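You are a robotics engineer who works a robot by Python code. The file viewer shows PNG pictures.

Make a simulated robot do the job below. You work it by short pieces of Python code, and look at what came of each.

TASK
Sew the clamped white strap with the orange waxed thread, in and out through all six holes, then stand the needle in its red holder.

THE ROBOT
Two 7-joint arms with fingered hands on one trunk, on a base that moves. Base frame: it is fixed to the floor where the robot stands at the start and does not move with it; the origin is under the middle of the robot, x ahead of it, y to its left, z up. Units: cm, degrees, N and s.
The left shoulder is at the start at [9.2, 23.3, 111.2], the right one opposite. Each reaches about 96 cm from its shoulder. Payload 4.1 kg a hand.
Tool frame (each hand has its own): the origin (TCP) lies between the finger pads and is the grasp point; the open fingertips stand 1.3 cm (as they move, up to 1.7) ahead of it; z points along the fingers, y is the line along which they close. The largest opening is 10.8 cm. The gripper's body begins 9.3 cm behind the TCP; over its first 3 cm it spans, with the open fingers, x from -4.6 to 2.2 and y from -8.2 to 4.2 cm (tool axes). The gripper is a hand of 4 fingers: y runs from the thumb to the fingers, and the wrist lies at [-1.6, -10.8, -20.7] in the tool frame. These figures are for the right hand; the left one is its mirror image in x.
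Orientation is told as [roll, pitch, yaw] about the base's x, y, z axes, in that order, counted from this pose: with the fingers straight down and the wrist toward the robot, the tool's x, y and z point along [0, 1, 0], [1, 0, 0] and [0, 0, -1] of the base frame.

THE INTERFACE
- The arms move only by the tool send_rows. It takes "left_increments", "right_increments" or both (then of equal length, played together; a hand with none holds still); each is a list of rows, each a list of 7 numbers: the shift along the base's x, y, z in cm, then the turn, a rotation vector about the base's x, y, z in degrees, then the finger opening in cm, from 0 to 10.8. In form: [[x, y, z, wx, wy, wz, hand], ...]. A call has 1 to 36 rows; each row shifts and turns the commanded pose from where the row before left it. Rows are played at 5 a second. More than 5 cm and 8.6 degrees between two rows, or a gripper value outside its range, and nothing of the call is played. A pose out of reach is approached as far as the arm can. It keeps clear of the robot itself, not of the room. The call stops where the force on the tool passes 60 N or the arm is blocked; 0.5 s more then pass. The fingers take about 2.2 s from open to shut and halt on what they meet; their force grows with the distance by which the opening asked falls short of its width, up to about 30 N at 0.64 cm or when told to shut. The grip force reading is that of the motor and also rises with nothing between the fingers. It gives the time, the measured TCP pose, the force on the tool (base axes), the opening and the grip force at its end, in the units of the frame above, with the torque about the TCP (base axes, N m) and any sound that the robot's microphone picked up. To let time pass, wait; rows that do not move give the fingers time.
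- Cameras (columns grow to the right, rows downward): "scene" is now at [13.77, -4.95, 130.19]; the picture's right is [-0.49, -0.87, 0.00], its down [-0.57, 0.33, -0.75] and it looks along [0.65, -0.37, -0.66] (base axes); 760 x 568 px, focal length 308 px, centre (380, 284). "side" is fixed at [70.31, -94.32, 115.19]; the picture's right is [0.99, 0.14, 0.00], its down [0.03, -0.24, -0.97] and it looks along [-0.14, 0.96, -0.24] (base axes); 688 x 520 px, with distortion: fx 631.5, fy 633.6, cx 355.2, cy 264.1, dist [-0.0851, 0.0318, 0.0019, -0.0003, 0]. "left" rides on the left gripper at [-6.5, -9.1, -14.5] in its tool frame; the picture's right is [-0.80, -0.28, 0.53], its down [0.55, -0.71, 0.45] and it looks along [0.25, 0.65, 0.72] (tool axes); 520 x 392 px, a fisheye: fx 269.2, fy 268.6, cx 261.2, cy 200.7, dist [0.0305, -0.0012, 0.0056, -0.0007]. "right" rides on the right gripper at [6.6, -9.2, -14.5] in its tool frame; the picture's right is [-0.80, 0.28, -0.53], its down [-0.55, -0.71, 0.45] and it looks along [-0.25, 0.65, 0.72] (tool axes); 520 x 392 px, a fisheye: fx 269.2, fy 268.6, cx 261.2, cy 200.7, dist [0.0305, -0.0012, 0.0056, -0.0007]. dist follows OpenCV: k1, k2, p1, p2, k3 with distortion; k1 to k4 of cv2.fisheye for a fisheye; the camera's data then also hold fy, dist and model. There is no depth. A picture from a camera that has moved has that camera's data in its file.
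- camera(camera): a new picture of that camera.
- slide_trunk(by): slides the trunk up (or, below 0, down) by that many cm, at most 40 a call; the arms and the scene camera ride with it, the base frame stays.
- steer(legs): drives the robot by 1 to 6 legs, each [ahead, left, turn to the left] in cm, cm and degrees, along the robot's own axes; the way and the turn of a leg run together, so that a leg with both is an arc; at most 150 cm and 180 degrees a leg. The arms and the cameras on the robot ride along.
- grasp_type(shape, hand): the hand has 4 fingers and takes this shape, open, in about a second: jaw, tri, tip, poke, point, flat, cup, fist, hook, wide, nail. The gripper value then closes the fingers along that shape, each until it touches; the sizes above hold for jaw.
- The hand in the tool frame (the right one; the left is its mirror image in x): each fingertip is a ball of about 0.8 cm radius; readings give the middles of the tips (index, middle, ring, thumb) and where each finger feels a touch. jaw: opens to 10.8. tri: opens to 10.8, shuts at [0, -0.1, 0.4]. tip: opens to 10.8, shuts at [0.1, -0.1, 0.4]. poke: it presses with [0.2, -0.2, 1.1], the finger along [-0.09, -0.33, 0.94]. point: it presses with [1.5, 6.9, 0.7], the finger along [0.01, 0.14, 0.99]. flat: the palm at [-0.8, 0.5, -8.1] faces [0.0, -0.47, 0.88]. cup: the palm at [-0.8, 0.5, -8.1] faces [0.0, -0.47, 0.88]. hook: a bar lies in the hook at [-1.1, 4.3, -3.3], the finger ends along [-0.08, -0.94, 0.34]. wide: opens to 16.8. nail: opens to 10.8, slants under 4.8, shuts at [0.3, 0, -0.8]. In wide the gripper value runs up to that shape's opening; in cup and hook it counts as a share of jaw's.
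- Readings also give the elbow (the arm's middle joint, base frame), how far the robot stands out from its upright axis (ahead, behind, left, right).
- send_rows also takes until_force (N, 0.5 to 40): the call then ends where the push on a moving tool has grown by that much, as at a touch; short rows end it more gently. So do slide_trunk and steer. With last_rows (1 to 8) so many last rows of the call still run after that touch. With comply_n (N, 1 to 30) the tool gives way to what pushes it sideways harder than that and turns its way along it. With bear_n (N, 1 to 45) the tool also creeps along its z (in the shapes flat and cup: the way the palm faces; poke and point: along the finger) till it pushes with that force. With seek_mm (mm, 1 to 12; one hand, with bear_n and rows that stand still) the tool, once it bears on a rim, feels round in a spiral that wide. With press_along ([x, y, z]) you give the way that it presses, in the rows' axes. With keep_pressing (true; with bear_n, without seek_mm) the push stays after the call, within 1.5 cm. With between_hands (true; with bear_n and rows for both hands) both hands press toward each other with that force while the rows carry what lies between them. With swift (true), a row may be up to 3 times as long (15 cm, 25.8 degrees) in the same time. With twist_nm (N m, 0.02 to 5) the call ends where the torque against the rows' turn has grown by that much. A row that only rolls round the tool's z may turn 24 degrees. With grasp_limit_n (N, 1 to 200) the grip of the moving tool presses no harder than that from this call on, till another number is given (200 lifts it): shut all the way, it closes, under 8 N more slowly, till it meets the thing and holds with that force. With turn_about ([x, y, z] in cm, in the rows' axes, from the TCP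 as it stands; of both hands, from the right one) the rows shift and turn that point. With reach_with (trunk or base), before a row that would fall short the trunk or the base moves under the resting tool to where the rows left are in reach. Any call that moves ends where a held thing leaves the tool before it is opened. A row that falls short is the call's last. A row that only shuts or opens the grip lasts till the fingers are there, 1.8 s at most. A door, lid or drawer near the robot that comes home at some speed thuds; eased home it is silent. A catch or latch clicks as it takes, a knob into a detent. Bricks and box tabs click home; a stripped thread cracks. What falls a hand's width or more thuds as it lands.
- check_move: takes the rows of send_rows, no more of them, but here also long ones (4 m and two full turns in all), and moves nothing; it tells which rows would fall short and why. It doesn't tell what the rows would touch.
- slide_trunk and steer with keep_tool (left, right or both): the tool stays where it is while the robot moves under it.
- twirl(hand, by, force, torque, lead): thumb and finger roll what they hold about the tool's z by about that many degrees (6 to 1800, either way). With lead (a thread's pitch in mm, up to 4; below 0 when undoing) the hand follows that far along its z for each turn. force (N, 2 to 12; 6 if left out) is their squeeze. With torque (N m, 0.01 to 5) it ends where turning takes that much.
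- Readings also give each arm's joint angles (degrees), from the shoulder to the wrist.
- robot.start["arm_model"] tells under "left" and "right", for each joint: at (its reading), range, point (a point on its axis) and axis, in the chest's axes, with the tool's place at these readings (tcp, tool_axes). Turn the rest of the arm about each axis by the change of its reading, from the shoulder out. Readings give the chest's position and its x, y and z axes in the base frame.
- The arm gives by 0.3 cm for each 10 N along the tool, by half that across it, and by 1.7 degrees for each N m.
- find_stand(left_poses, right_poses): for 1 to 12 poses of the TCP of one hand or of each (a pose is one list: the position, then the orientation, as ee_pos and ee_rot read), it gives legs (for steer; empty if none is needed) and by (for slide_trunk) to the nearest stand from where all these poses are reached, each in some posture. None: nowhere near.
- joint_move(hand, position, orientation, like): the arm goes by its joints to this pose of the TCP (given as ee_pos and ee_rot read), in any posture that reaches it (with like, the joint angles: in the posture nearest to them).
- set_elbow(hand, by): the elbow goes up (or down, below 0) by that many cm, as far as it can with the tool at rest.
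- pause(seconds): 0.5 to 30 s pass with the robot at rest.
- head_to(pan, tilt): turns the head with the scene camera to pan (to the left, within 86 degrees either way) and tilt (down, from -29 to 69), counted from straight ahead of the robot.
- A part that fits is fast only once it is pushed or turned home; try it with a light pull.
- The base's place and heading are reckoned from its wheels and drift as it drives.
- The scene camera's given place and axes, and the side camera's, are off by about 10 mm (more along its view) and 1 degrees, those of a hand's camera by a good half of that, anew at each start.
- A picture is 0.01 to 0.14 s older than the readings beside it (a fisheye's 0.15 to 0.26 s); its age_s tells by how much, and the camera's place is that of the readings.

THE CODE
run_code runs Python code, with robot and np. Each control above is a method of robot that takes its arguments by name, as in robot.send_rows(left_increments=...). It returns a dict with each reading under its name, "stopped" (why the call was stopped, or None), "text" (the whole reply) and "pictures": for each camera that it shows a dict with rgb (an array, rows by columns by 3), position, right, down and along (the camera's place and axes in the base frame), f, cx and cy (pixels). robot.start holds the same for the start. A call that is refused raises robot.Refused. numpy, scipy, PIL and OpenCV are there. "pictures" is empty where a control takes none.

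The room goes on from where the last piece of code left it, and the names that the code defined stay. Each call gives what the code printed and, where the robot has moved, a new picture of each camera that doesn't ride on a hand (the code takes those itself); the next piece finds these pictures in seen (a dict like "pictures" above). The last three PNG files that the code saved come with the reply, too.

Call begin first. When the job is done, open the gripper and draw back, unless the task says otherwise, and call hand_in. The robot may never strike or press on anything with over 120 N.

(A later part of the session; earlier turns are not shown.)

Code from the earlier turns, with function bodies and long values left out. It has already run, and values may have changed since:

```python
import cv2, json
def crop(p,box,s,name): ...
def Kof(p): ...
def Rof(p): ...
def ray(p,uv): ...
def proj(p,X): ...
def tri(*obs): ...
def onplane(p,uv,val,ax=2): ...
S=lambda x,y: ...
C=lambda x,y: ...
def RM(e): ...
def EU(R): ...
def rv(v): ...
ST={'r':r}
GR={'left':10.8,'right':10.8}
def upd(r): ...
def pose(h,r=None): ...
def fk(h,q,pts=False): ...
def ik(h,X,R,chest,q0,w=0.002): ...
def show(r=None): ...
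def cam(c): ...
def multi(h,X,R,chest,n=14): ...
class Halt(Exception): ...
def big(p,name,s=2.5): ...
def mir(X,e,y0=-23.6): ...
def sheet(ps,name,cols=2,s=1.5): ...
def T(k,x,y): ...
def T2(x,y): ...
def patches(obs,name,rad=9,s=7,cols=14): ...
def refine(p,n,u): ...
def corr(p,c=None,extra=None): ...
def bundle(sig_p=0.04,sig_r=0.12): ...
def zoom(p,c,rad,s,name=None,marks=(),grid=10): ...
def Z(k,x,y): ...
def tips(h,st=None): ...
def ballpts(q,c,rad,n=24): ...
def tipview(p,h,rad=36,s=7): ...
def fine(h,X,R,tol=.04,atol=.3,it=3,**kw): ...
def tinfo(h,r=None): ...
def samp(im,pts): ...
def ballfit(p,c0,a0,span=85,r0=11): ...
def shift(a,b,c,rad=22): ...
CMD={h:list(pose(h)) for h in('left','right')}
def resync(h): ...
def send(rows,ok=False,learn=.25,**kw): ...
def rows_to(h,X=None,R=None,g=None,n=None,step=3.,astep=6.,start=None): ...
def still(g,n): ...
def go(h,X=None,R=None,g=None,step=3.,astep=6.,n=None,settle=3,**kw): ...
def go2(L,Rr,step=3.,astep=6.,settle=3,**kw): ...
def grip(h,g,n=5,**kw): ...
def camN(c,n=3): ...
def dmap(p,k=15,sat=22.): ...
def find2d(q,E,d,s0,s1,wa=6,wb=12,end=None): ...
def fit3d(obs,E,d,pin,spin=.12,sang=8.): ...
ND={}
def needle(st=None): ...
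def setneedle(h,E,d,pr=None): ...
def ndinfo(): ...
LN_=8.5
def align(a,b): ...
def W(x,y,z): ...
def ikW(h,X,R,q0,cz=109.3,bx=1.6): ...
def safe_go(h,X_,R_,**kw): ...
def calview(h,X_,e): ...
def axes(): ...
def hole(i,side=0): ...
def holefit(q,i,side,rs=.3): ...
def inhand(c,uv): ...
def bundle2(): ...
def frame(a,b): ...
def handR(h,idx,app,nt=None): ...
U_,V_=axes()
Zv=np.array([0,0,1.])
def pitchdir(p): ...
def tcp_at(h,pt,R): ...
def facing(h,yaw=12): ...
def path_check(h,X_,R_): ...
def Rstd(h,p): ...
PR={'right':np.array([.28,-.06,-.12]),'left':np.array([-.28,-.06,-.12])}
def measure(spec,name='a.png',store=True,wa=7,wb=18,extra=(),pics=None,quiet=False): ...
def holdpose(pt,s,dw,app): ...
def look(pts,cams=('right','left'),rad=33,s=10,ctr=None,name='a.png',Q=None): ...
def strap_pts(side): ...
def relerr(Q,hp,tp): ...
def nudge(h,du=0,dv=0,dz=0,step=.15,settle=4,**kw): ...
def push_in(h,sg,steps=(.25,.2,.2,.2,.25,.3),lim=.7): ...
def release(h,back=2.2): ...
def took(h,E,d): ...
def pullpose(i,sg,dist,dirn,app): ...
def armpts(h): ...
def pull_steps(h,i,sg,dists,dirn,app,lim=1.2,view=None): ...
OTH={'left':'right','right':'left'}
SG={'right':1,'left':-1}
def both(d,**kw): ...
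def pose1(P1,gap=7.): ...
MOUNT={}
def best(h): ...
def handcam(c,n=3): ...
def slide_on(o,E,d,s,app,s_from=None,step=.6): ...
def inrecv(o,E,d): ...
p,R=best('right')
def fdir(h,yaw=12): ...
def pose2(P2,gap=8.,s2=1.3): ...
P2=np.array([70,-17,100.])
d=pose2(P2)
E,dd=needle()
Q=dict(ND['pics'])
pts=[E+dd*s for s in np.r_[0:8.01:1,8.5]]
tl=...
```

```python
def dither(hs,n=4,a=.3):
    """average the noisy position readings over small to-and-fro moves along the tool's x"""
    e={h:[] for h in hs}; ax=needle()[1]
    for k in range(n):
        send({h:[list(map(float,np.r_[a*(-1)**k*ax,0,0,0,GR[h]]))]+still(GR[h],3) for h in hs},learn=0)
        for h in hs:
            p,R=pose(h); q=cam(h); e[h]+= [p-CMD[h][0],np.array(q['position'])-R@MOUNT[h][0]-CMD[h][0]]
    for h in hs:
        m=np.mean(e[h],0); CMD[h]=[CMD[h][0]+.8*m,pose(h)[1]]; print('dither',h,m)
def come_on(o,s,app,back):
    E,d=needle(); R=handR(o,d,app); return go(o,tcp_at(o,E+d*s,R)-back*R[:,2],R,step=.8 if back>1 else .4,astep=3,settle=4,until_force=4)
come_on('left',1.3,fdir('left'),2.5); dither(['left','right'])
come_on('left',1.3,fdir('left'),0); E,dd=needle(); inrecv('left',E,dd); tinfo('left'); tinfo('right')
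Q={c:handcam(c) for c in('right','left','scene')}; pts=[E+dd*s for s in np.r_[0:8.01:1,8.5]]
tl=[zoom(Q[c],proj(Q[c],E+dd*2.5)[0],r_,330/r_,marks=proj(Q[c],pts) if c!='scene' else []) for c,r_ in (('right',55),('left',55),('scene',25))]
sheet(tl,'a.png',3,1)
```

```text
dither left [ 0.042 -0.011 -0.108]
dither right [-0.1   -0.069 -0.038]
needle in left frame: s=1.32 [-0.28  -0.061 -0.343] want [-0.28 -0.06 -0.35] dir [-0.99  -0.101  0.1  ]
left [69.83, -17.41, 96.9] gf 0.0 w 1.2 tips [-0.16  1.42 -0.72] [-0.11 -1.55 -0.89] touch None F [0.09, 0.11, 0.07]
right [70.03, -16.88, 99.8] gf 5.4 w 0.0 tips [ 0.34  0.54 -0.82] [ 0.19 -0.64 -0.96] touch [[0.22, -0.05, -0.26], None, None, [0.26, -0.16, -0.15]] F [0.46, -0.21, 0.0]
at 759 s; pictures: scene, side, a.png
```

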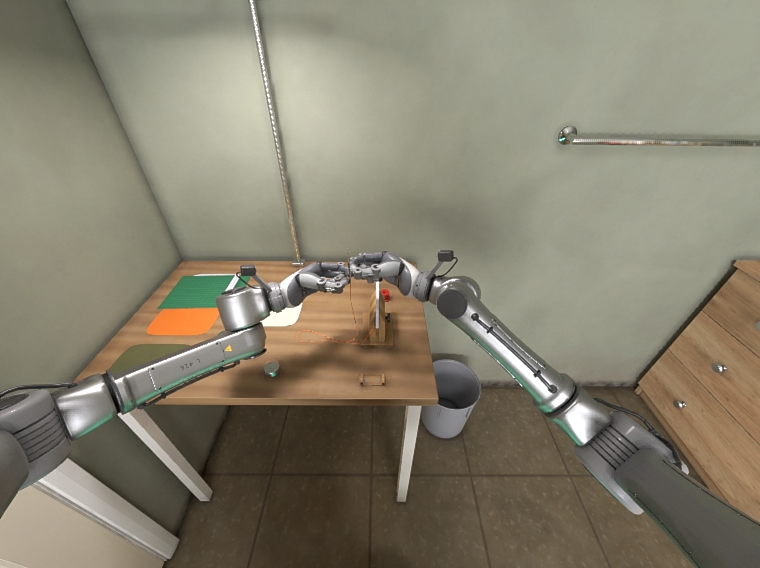

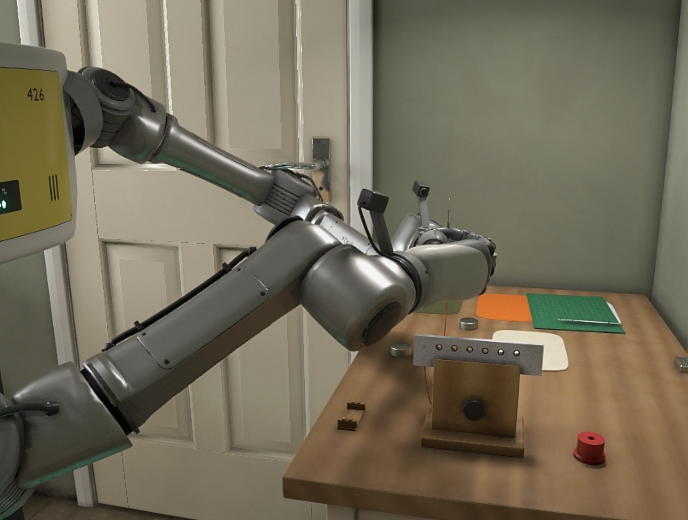

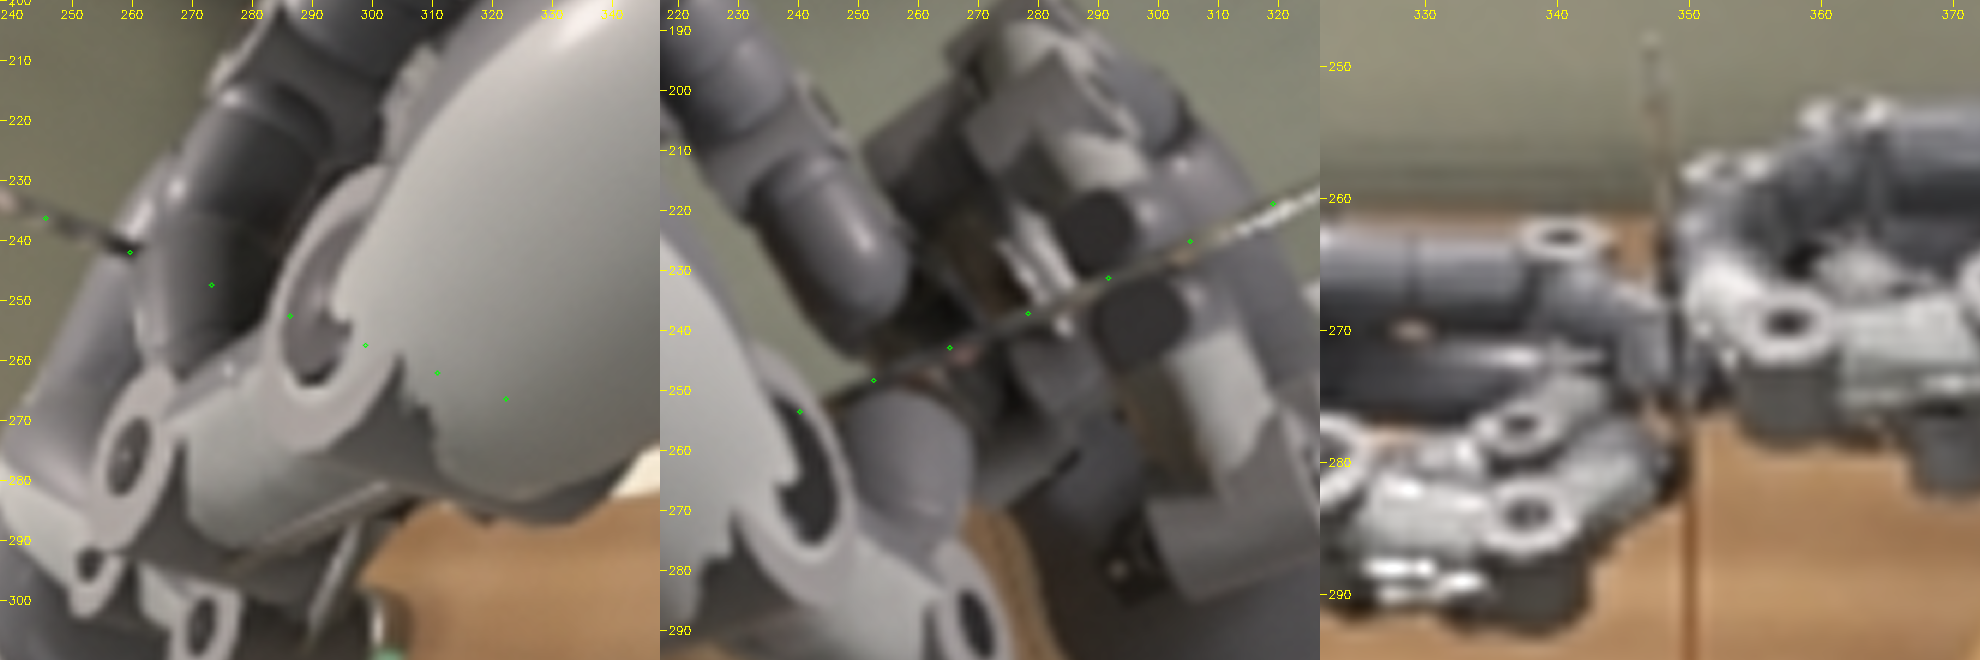

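```python
E,dd=needle()
r=grip('left',0,7,grasp_limit_n=8); tinfo('left'); tinfo('right')
r=grip('left',0,4); tinfo('left'); tinfo('right')
Q={c:handcam(c) for c in('left','scene')}; pts=[E+dd*s for s in np.r_[0:8.01:1,8.5]]
tl=[zoom(Q[c],proj(Q[c],E+dd*3.5)[0],r_,330/r_,marks=proj(Q[c],pts) if c!='scene' else []) for c,r_ in (('left',70),('scene',25))]
sheet(tl,'a.png',2,1)
```

```text
left [69.84, -17.37, 96.88] gf 7.5 w 0.0 tips [-0.42  0.48 -0.78] [-0.2  -0.64 -0.87] touch [[-0.07, 0.01, -0.21], None, None, [0.01, -0.12, -0.2]] F [0.24, 0.55, 0.04]
right [69.99, -16.91, 99.64] gf 4.9 w 0.0 tips [ 0.34  0.54 -0.82] [ 0.19 -0.64 -0.96] touch [[0.2, 0.04, -0.23], None, None, [0.4, -0.2, -0.1]] F [-0.15, -0.58, 0.24]
left [69.84, -17.37, 96.88] gf 8.0 w 0.0 tips [-0.42  0.48 -0.78] [-0.2  -0.64 -0.87] touch [[-0.07, -0.04, -0.17], None, None, [0.02, -0.06, -0.24]] F [0.73, 1.09, 0.06]
right [69.99, -16.91, 99.64] gf 4.7 w 0.0 tips [ 0.34  0.54 -0.82] [ 0.19 -0.64 -0.96] touch [[0.22, -0.03, -0.25], None, None, [0.45, -0.17, -0.08]] F [-0.45, -0.94, 0.42]
at 762 s; pictures: scene, side, a.png
```

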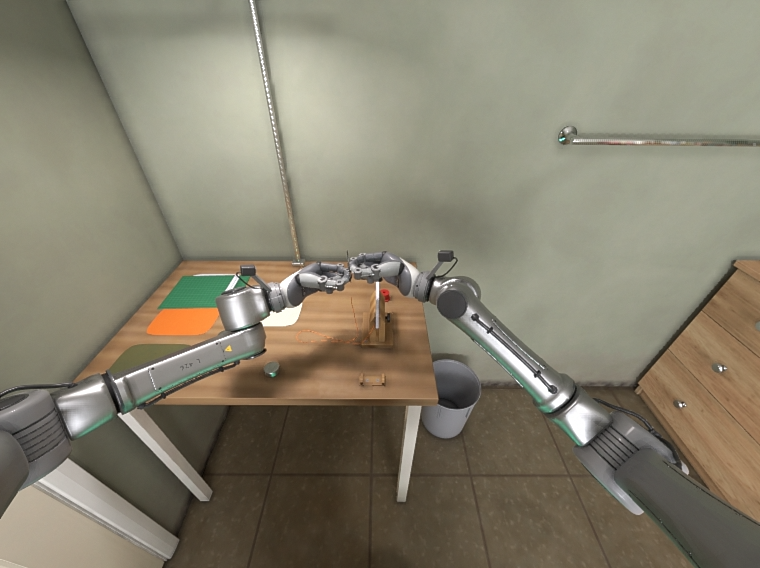

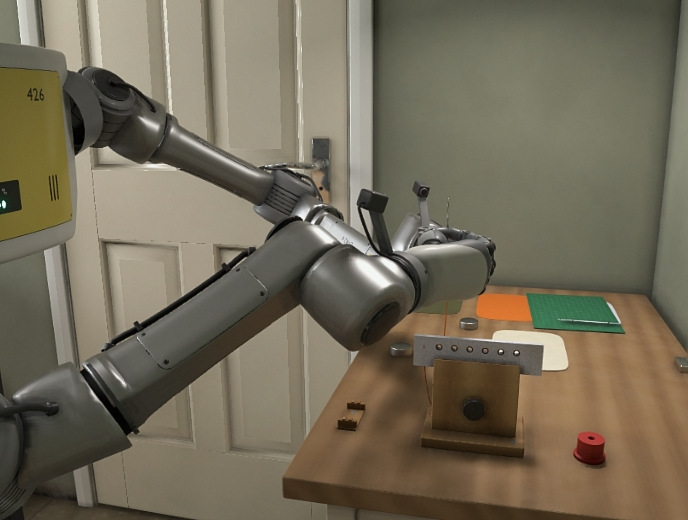

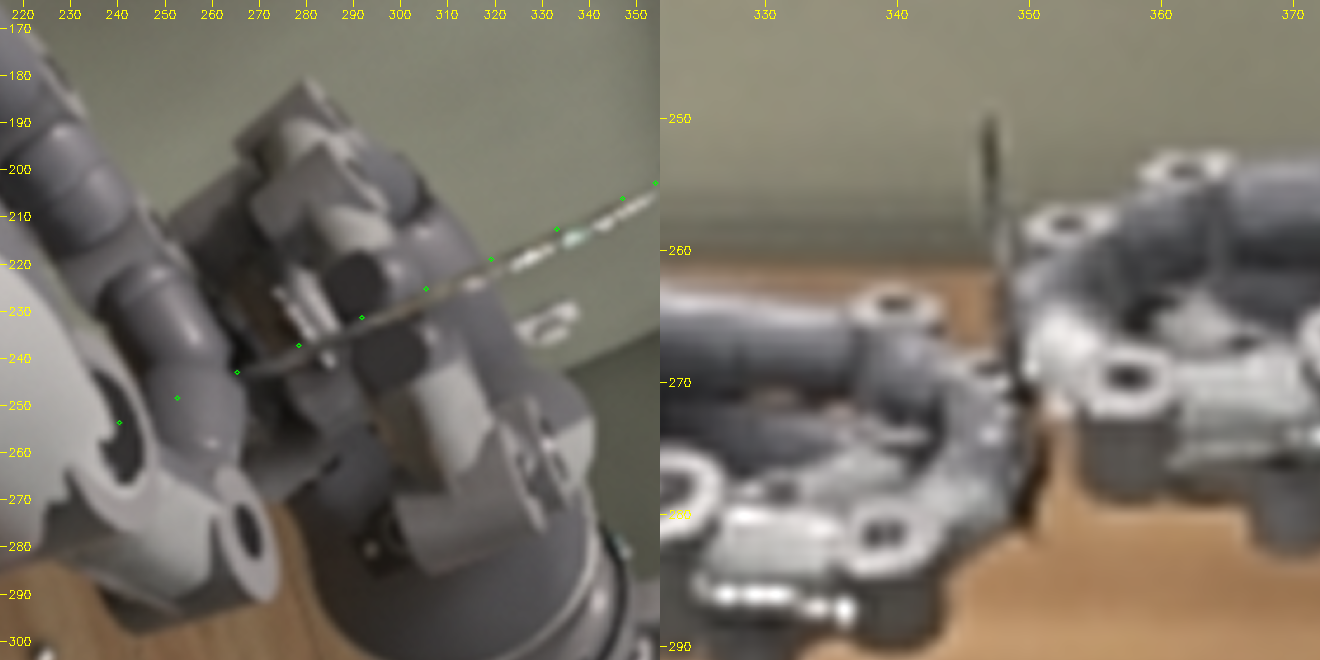

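```python
release('right',back=5); took('left',E,dd); tinfo('left')
def mpose(Pm,gap=13.):
    h=ND['h']; o=OTH[h]; pit={'left':-28,'right':18}; s=np.dot(PR[h]-ND['E'],ND['d']); dw=SG[h]*V_*(1 if s<5 else -1)
    Xh,Rh=holdpose(Pm,s,dw,pitchdir(pit[h])); Ro=Rstd(o,pit[o])
    return {h:(Xh,Rh),o:(tcp_at(o,np.array(Pm)+SG[h]*gap*V_,Ro),Ro)}
d=mpose([66,-3.5,99]); 
for h in d: path_check(h,*d[h])
both(d,step=1.5,astep=4,settle=0)
d=mpose([65,-3.5,93]); both(d,step=1.5,astep=4,settle=5); show(); tinfo('left')
E,dd=measure([('left',2.6,8.5,'tip'),('right',2.6,8.5,'tip')])
```

```text
needle in left s=1.30 pinch [-0.256 -0.059 -0.115] dir [-0.99 -0.1   0.1 ] slopes y 5.8 z -5.8
left [69.83, -17.43, 96.89] gf 5.5 w 0.0 tips [-0.42  0.48 -0.78] [-0.32 -0.59 -0.88] touch [[-0.1, -0.07, -0.18], None, None, [-0.28, -0.11, -0.12]] F [-0.2, 0.8, -0.3]
left every row is in reach
right every row is in reach
t 774.3 stopped None
  left [65.09, -3.14, 92.89] [-8.5, -27.2, 1.3] F [-0.5, -0.3, 0.3] w 0.0 gf 7.7 nail q [79.0, 70.5, -109.0, 131.7, -4.8, -68.8, 125.6] elb [38.44, 30.96, 119.8]
  right [63.73, -16.52, 92.49] [3.7, 18.7, -10.6] F [-0.1, 0.0, 0.1] w 1.35 gf 0.1 nail q [77.9, 25.2, -66.8, 99.2, 63.1, -93.4, 93.9] elb [46.02, -50.23, 110.93]
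left [65.09, -3.14, 92.89] gf 7.7 w 0.0 tips [-0.25  0.4  -0.75] [-0.32 -0.59 -0.88] touch [[-0.23, 0.05, -0.15], None, None, [-0.22, -0.02, -0.16]] F [-0.07, -0.03, -0.18]
left score 0.59 [273.546 241.508] [351.993 206.428] [351.923 206.459]
right score 0.68 [101.626 162.274] [188.372 198.375] [188.71  198.515]
res [ 0.363 -0.025  0.36   0.033 -0.012 -0.01  -0.269  0.049  0.163  0.296 -0.059 -0.149]
needle in left s=1.40 pinch [-0.226 -0.039 -0.071] dir [-0.98  -0.054  0.192] slopes y 3.2 z -11.1
at 774 s; pictures: scene, side, a.png
```

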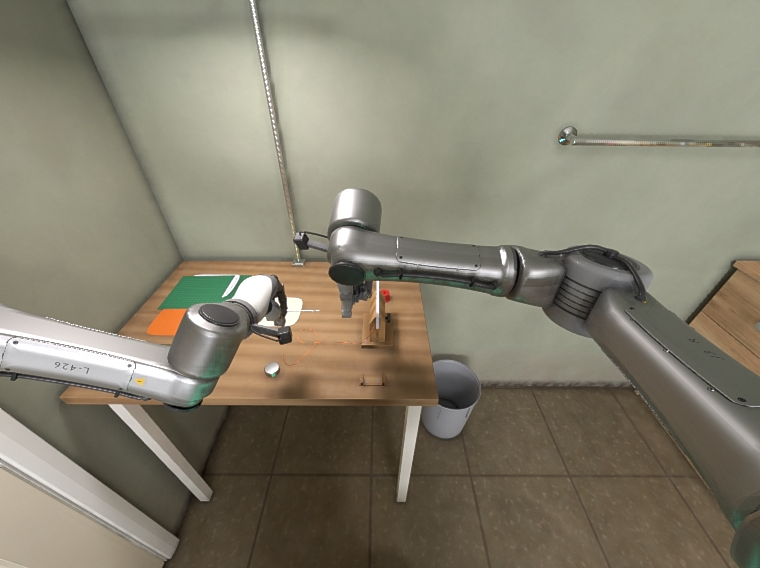

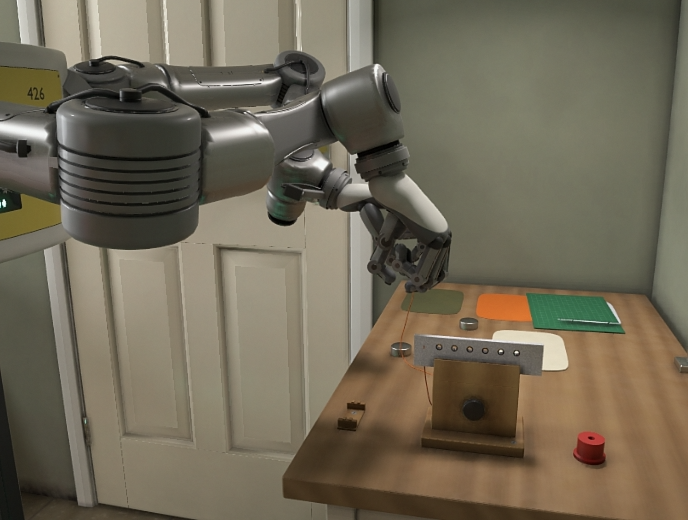

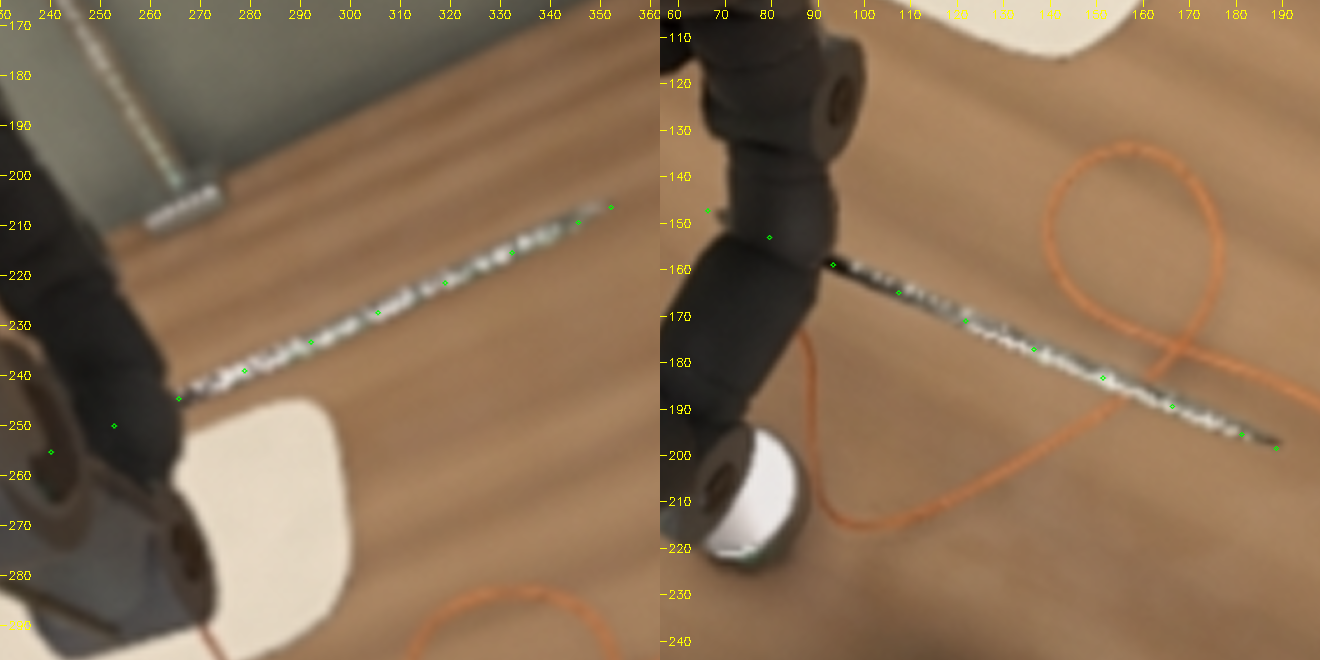

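```python
PIT={'left':-45,'right':12}
def obs_pose(o,i):
    R=Rstd(o,PIT[o]); off={'right':-1.5*V_-1*U_+3.6*Zv,'left':1.5*V_-2*U_+3.6*Zv}[o]
    return tcp_at(o,hole(i)+off,R),R
def aim(i,dist=.7):
    h=ND['h']; sg=SG[h]; return holdpose(hole(i,-sg)-sg*dist*V_,LN_,sg*V_,pitchdir(PIT[h]))
i=0
X,R=obs_pose('right',i); go('right',CMD['right'][0]+[0,0,2],None,settle=0); path_check('right',X+[0,0,3],R); go('right',X+[0,0,3],R,step=1.5,settle=0); go('right',X,R,step=1,settle=2)
X,R=aim(i,3); path_check('left',X,R); go('left',X,R,step=1.2,astep=4,settle=2,until_force=5)
X,R=aim(i,.7); go('left',X,R,step=.6,settle=5,until_force=3); show()
E,dd=needle(); Q=look([hole(i,1),E+LN_*dd,E+7.5*dd,hole(i+1,1),hole(i+2,1)])
print({c:proj(q,[hole(i,1),E+LN_*dd]) for c,q in Q.items()})
```

```text
right every row is in reach
left every row is in reach
t 786.3 stopped None
  left [70.09, -14.54, 87.34] [-14.3, -44.4, -0.3] F [0.7, 0.3, -0.1] w 0.0 gf 7.6 nail q [69.4, 48.8, -107.3, 109.7, -27.5, -75.3, 135.9] elb [44.95, 21.6, 109.46]
  right [68.05, -24.6, 90.61] [4.7, 12.7, -10.5] F [0.6, -0.3, -0.1] w 1.35 gf 0.1 nail q [73.0, 33.5, -67.7, 100.9, 55.3, -87.0, 88.1] elb [43.71, -56.23, 109.68]
{'right': array([[234.704, 231.744],
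       [226.089, 227.773]]), 'left': array([[361.728, 202.197],
       [352.179, 206.433]])}
at 786 s; pictures: scene, side, a.png
```

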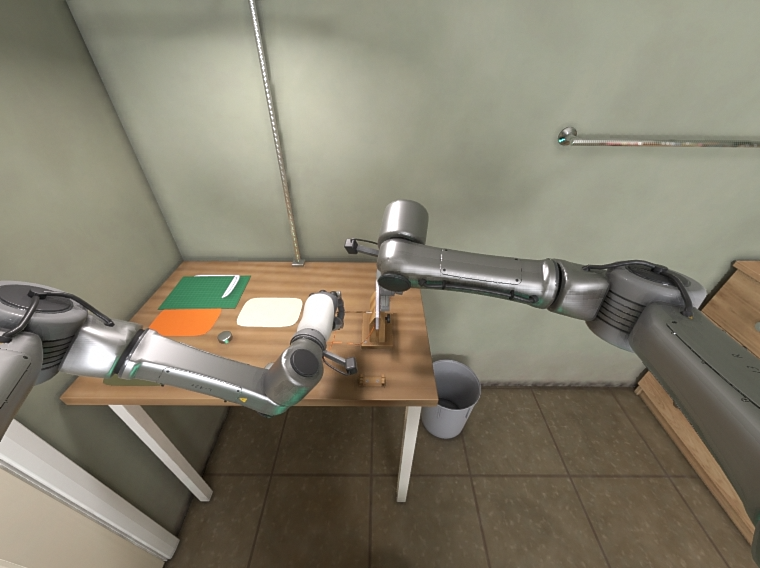

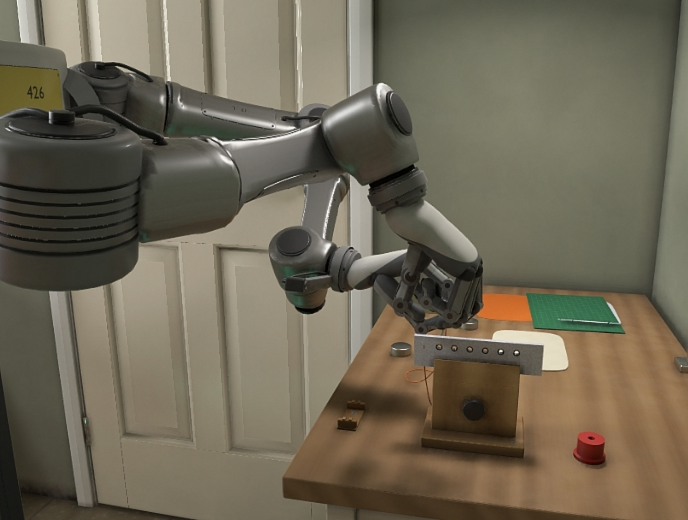

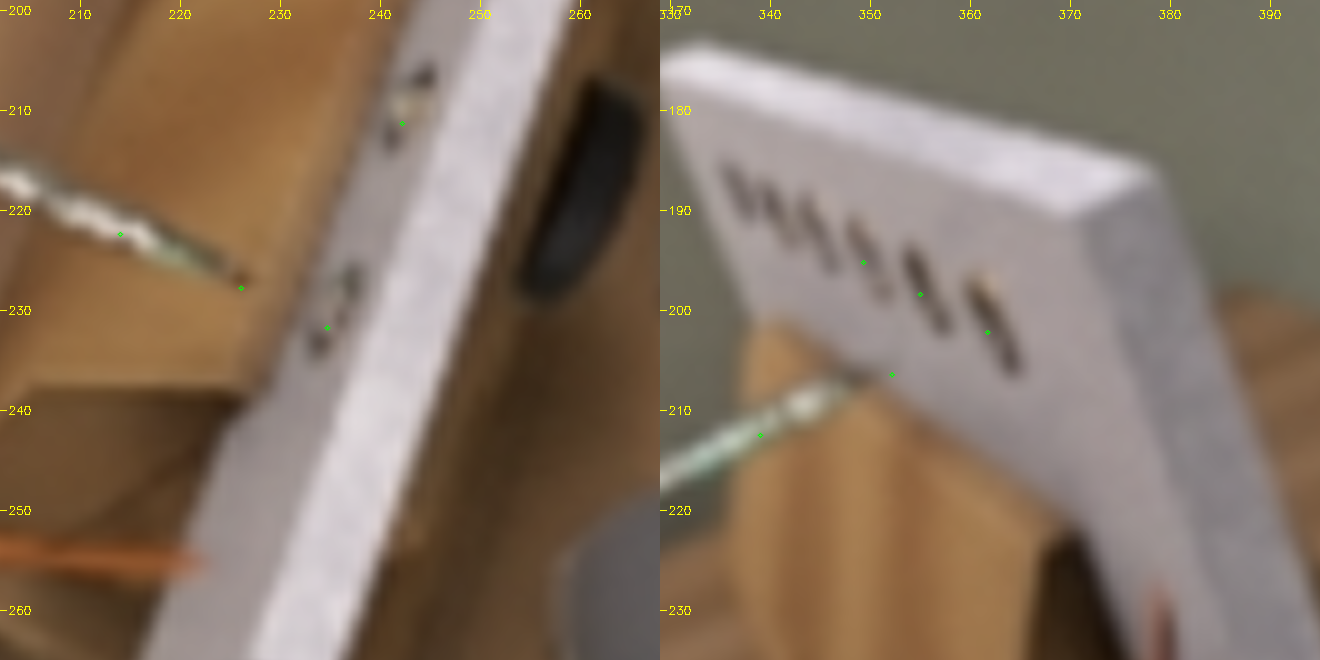

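```python
e=relerr(Q,{'right':(235.4,230.2),'left':(362.3,201.4)},{'right':(226.6,227.2),'left':(351.9,205.7)})
nudge('left',-e[0],-(e[1]-.25),-e[2],settle=5)
E,dd=needle(); Q=look([hole(i,1)],rad=22,s=15)
print({c:proj(q,[hole(i,1),E+LN_*dd]) for c,q in Q.items()})
```

```text
hole [ 69.418 -22.678  87.401] [0.037 0.037] tip [ 69.4   -21.909  87.46 ] [0.003 0.003] tip-hole UVZ [-0.081  0.765  0.059]
{'right': array([[234.704, 231.744],
       [232.232, 229.483]]), 'left': array([[355.27 , 204.573],
       [352.163, 206.396]])}
at 789 s; pictures: scene, side, a.png
```

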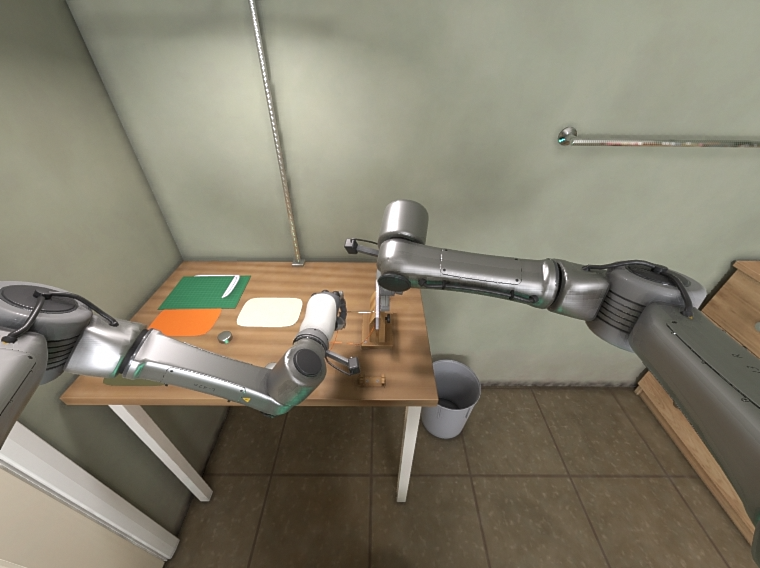

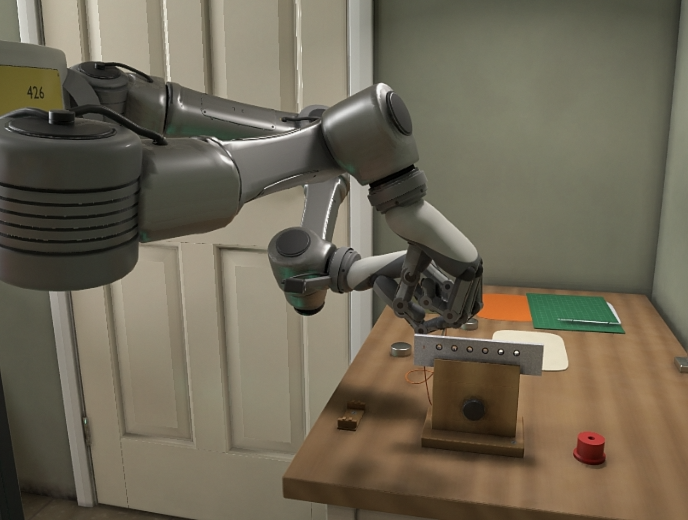

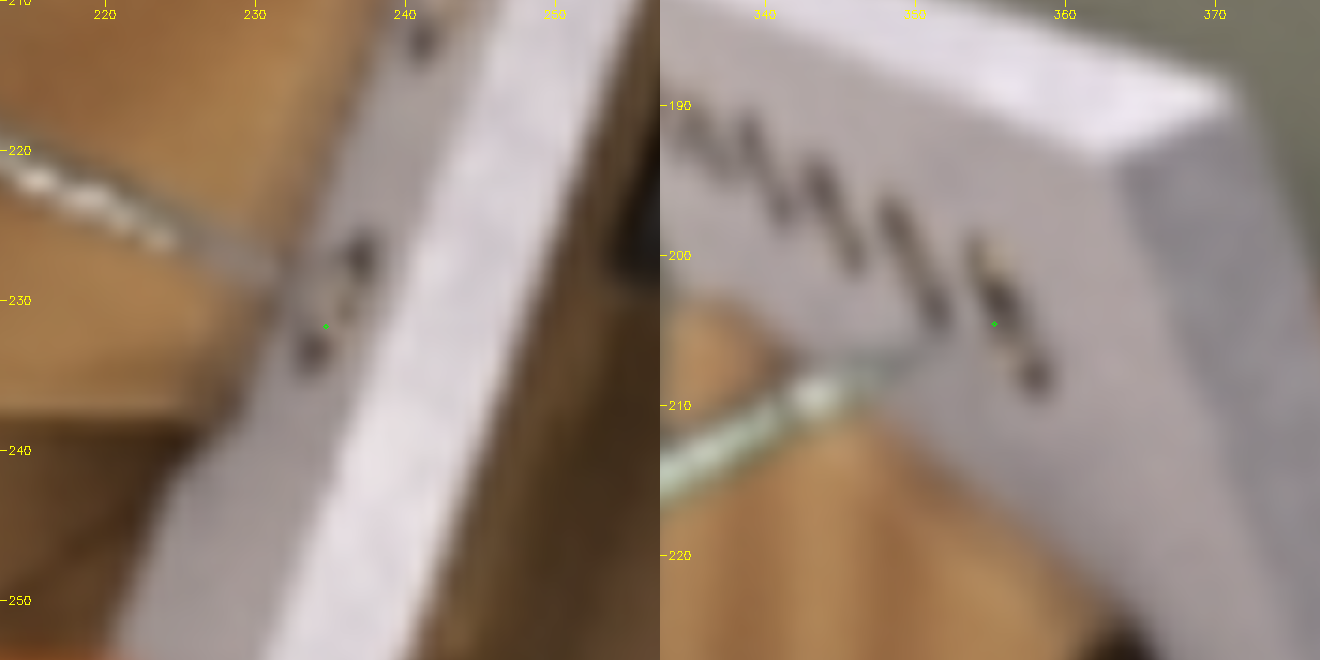

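```python
def recv_wait(o,i,dist=8.):
    R=Rstd(o,PIT[o]); sg=-SG[o]; X=tcp_at(o,hole(i,sg)+sg*dist*V_,R)
    go(o,X+[0,0,CMD[o][0][2]-X[2]],R,step=1.5,settle=0); return go(o,X,R,step=1.2,settle=3)
recv_wait('right',i)
ok=push_in('left',-1); print(ok); tinfo('left')
```

```text
in 0.25 F UVZ [0.49  0.021 0.2  ]
in 0.45 F UVZ [ 0.507 -0.419 -0.04 ]
in 0.65 F UVZ [ 0.532 -0.237 -0.2  ]
in 0.85 F UVZ [ 0.368 -0.2    0.12 ]
in 1.10 F UVZ [ 0.385 -0.169 -0.18 ]
in 1.40 F UVZ [ 0.37 -0.22  0.05]
True
left [70.01, -16.48, 87.35] gf 8.3 w 0.0 tips [-0.25  0.4  -0.75] [-0.32 -0.59 -0.88] touch [[-0.22, 0.02, -0.2], None, None, [-0.24, -0.06, -0.19]] F [-0.06, 0.04, -0.09]
at 805 s; pictures: scene, side
```

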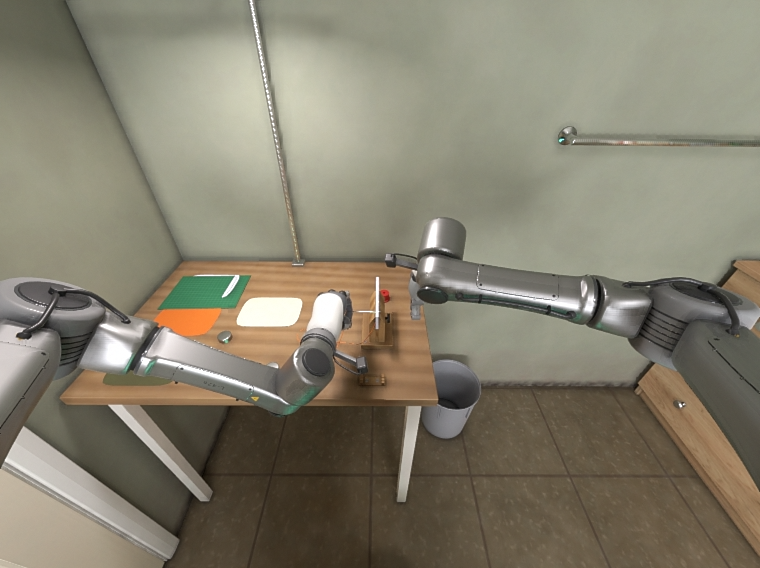

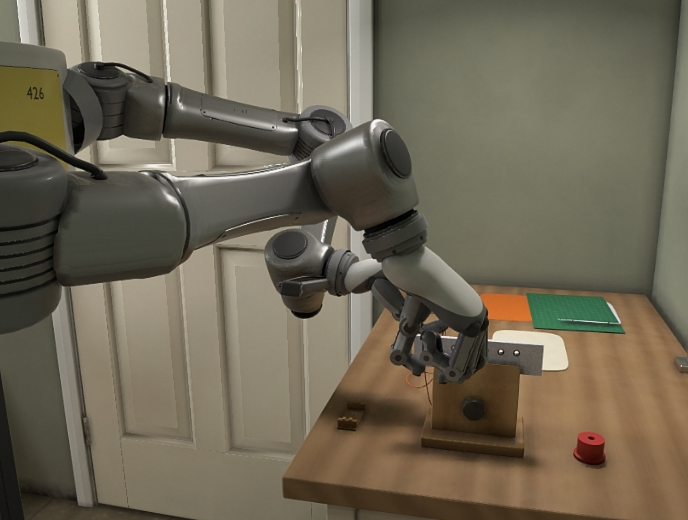

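```python
def deeper(h,dist=3.55):
    E,d=needle(); return go(h,CMD[h][0]+dist*d,None,step=.3,settle=5,until_force=2.5)
deeper('left'); tinfo('left')
E0,d0=needle(); print('tip beyond face',(hole(i,-1)-(E0+LN_*d0))@V_)
E,dd=measure([('right',5.2,8.5,'tip'),('left',5.6,8.5,'tip')],store=False,wa=4,wb=5)
print('pred',E0+7*d0,d0,'meas',E+7*dd,dd)
```

```text
left [69.71, -20.11, 87.2] gf 8.3 w 0.0 tips [-0.25  0.4  -0.75] [-0.32 -0.59 -0.88] touch [[-0.22, 0.01, -0.26], None, None, [-0.11, -0.1, -0.29]] F [0.04, 0.05, 0.19]
tip beyond face 4.037961361013674
right score 0.46 [164.577 193.316] [213.948 216.272] [215.939 217.198]
left score 0.42 [311.749 225.049] [349.69  206.321] [346.724 207.785]
res [ 0.665 -0.042  0.588 -0.019  0.047  0.021  0.62  -0.371 -1.624 -0.839  0.469  2.063]
pred [ 69.109 -25.823  87.365] [-0.084 -0.996  0.003] meas [ 69.176 -25.668  87.384] [-0.077 -0.997  0.016]
at 809 s; pictures: scene, side, a.png
```

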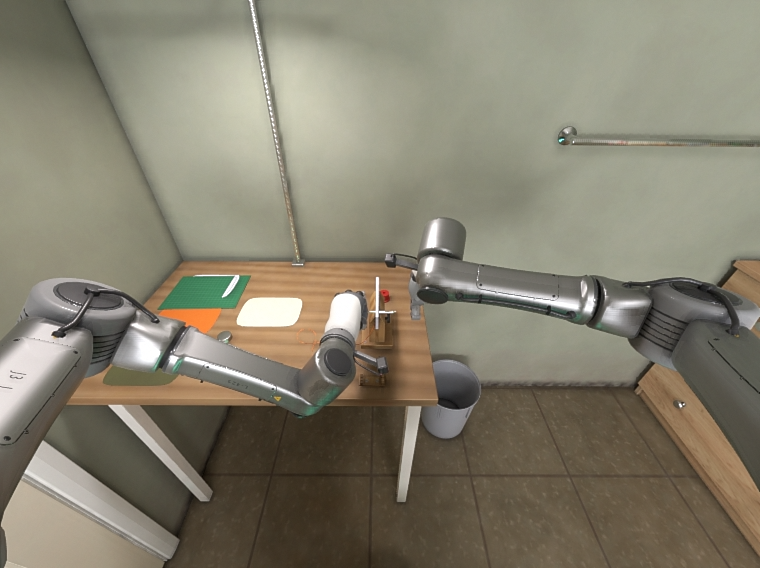

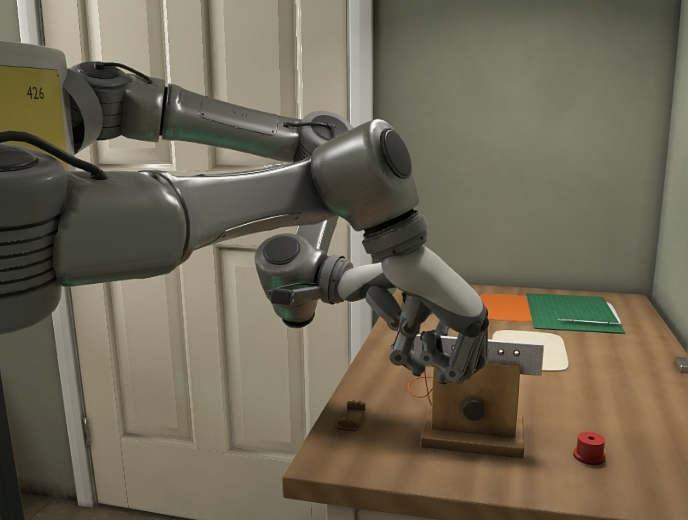

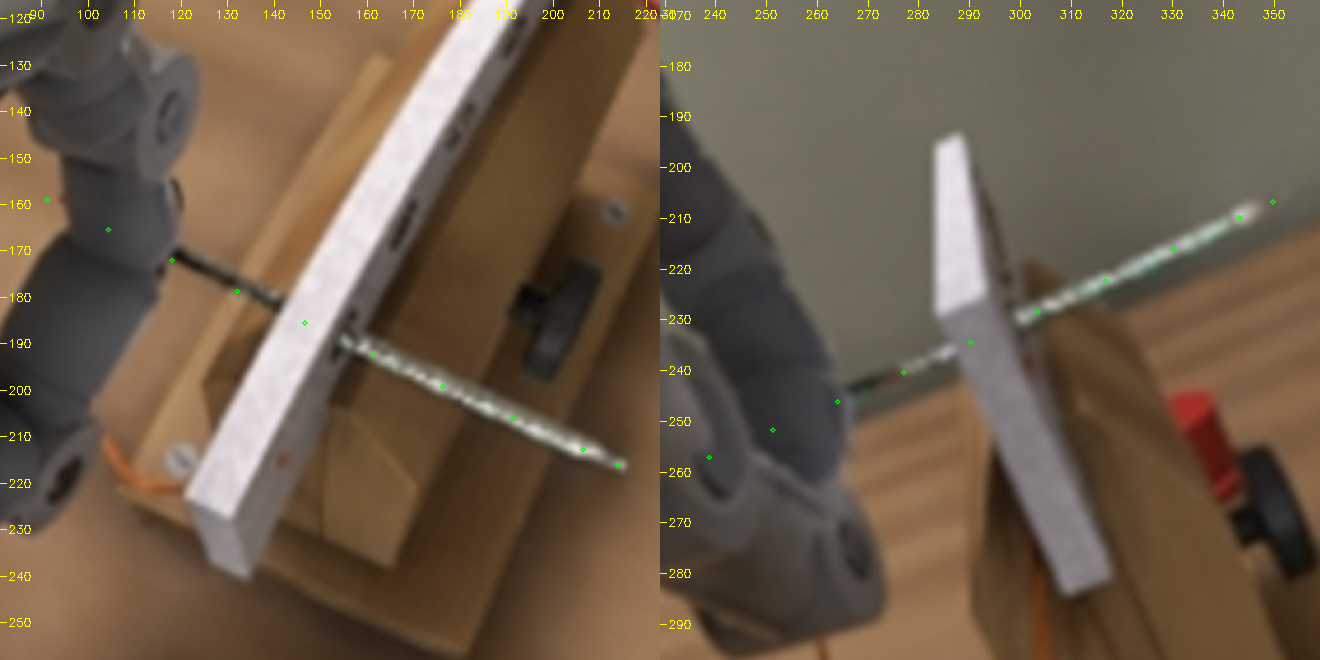

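```python
def felt(o):
    tc=ST['r'].get(o+'_touch'); 
    return tc is not None and tc[0] is not None and tc[3] is not None and all(-.5<t[2]<.02 and abs(t[1])<.35 for t in(tc[0],tc[3]))
def handover(o,E,d,back=2.2):
    h=ND['h']; grip(o,0,7,grasp_limit_n=8); tinfo(o)
    if not felt(o): grip(o,0,3); tinfo(o)
    if not felt(o): print('NOT FELT'); raise Halt()
    release(h,back); took(o,E,d); tinfo(o)
def blend(E,dd,s=7.):
    E0,d0=needle(); d=(dd+d0)/2; d/=np.linalg.norm(d); P_=E0+s*d0; off=(E+s*dd)-P_; off-=d*(off@d)
    return P_+.6*off-s*d,d
E,dd=blend(E,dd); slide_on('right',E,dd,7.0,pitchdir(12),s_from=10); inrecv('right',E,dd)
handover('right',E,dd)
p,R=CMD['right']; go('right',p-.2*R[:,2],None,settle=0)
go('right',CMD['right'][0]+6.5*dd,None,step=.4,settle=4,until_force=2.5); tinfo('right')
E,dd=needle(); Q=look([E,E+4*dd,hole(0,-1)],rad=80,s=5)
```

```text
needle in right frame: s=7.00 [ 0.28  -0.062 -0.354] want [ 0.28 -0.06 -0.35] dir [-0.99   0.103 -0.096]
right [69.1, -26.04, 86.97] gf 4.4 w 0.02 tips [ 0.37  0.62 -0.84] [ 0.32 -0.65 -0.87] touch [[0.15, 0.1, -0.35], None, None, [0.08, -0.02, -0.32]] F [-0.04, -0.45, 0.5]
needle in right s=7.03 pinch [ 0.258 -0.06  -0.126] dir [-0.99   0.102 -0.097] slopes y -5.9 z 5.6
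right [69.1, -26.02, 86.97] gf 4.7 w 0.02 tips [ 0.28  0.61 -0.78] [ 0.32 -0.65 -0.87] touch [[0.27, 0.03, -0.17], None, None, [0.03, 0.05, -0.25]] F [0.0, 0.1, 0.8]
right [68.54, -32.47, 87.15] gf 4.8 w 0.02 tips [ 0.33  0.7  -0.86] [ 0.32 -0.65 -0.87] touch [[0.07, 0.1, -0.15], None, None, [0.34, -0.02, -0.24]] F [0.31, -0.31, -0.21]
at 826 s; pictures: scene, side, a.png
```

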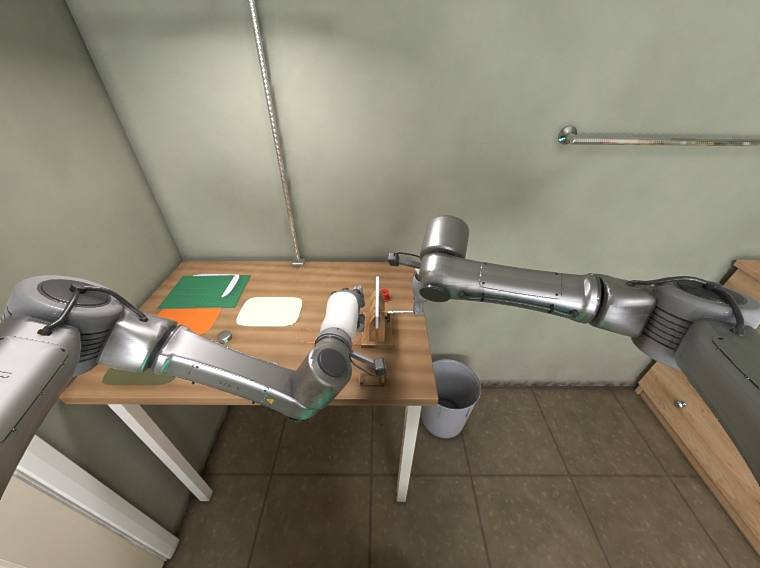

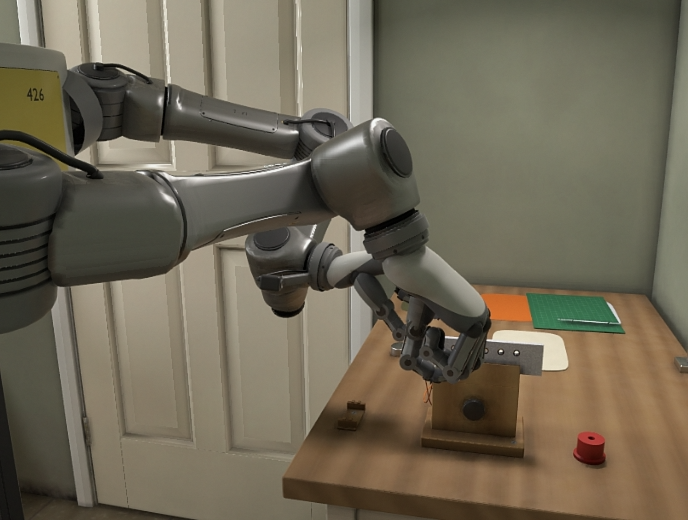

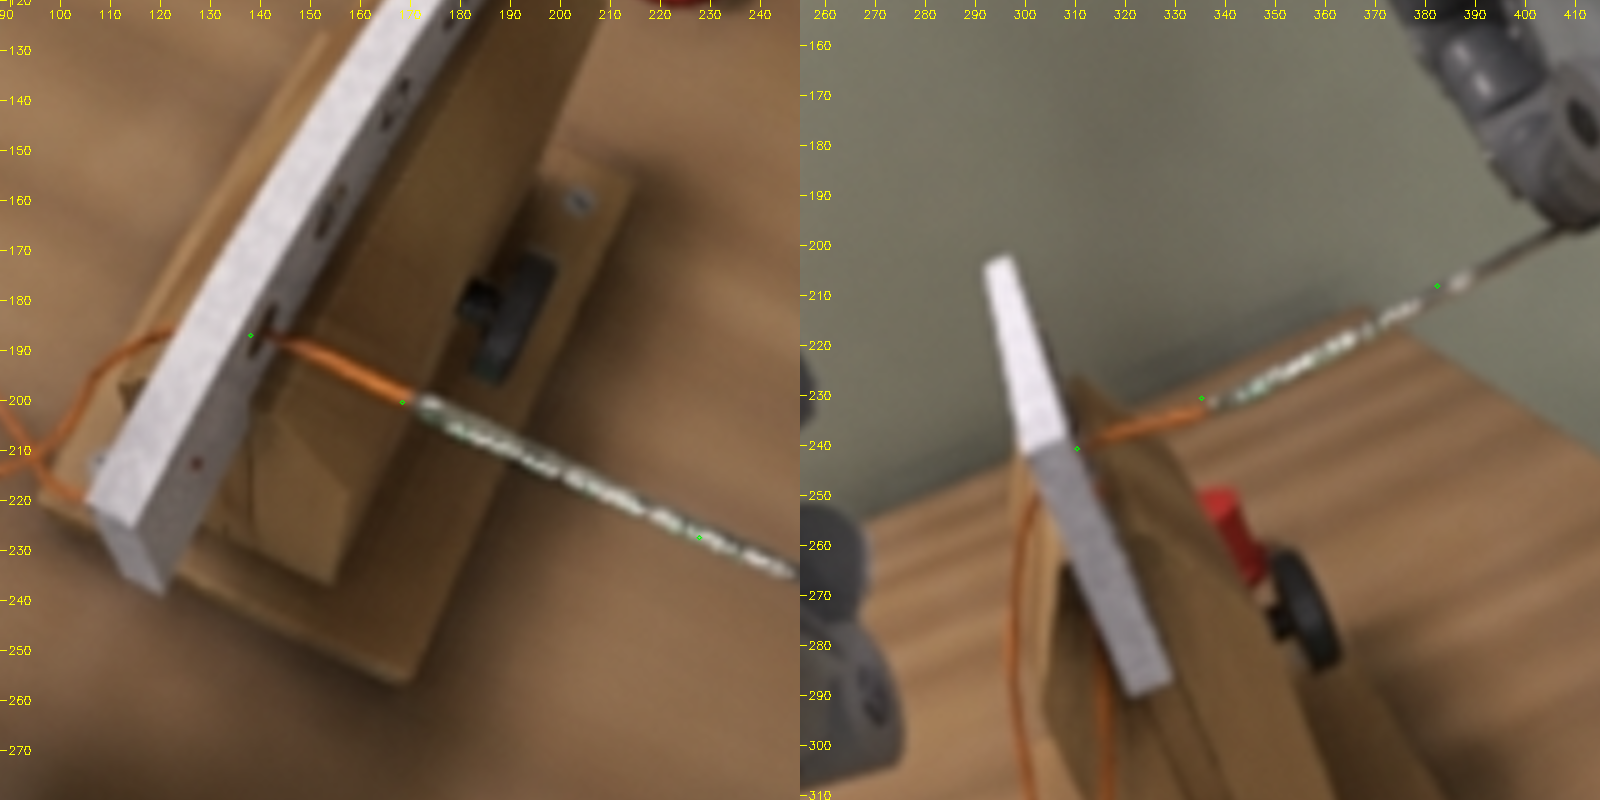

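```python
go('left',CMD['left'][0]+7*V_+2*Zv,None,step=1.5,settle=0)
RW=rv([0,0,-35])@Rstd('left',-40); XW=tcp_at('left',hole(1)+9*V_+2*U_+2*Zv,RW); path_check('left',XW,RW); go('left',XW,RW,step=1.5,astep=4)
DR=-V_*np.cos(np.radians(15))-U_*np.sin(np.radians(15)); APR=pitchdir(5)
def pullto(h,i,dist,dirn,app,step=.8,settle=5,lim=2.5):
    dn=np.array(dirn)/np.linalg.norm(dirn); X,R=pullpose(i,-SG[h],dist,dn,app); r=go(h,X,R,step=step,astep=3,settle=settle); return -np.array(r[h+'_mean force'])@dn
for dist in(20,40,62): path_check('right',*pullpose(0,-1,dist,DR,APR))
tl=[]
for dist in(12,25,36,44,48,51):
    print(dist,'T %.2f'%pullto('right',0,dist,DR,APR)); q=handcam('left'); t=zoom(q,proj(q,hole(0,1)-3*Zv)[0],90,3.5); cv2.putText(t,str(dist),(280,50),0,1,(0,255,0),2); tl.append(t)
sheet(tl,'a.png',3,1); tinfo('right')
```

```text
left every row is in reach
right every row is in reach
right every row is in reach
right every row is in reach
12 T -0.07
25 T 0.13
36 T 0.08
44 T -0.18
48 T -0.30
51 T -0.17
right [49.54, -78.26, 87.13] gf 7.9 w 0.02 tips [ 0.3   0.49 -0.69] [ 0.26 -0.62 -0.77] touch [[0.17, 0.09, -0.13], None, None, [0.21, -0.15, -0.1]] F [0.31, -0.29, 0.19]
at 854 s; pictures: scene, side, a.png
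```

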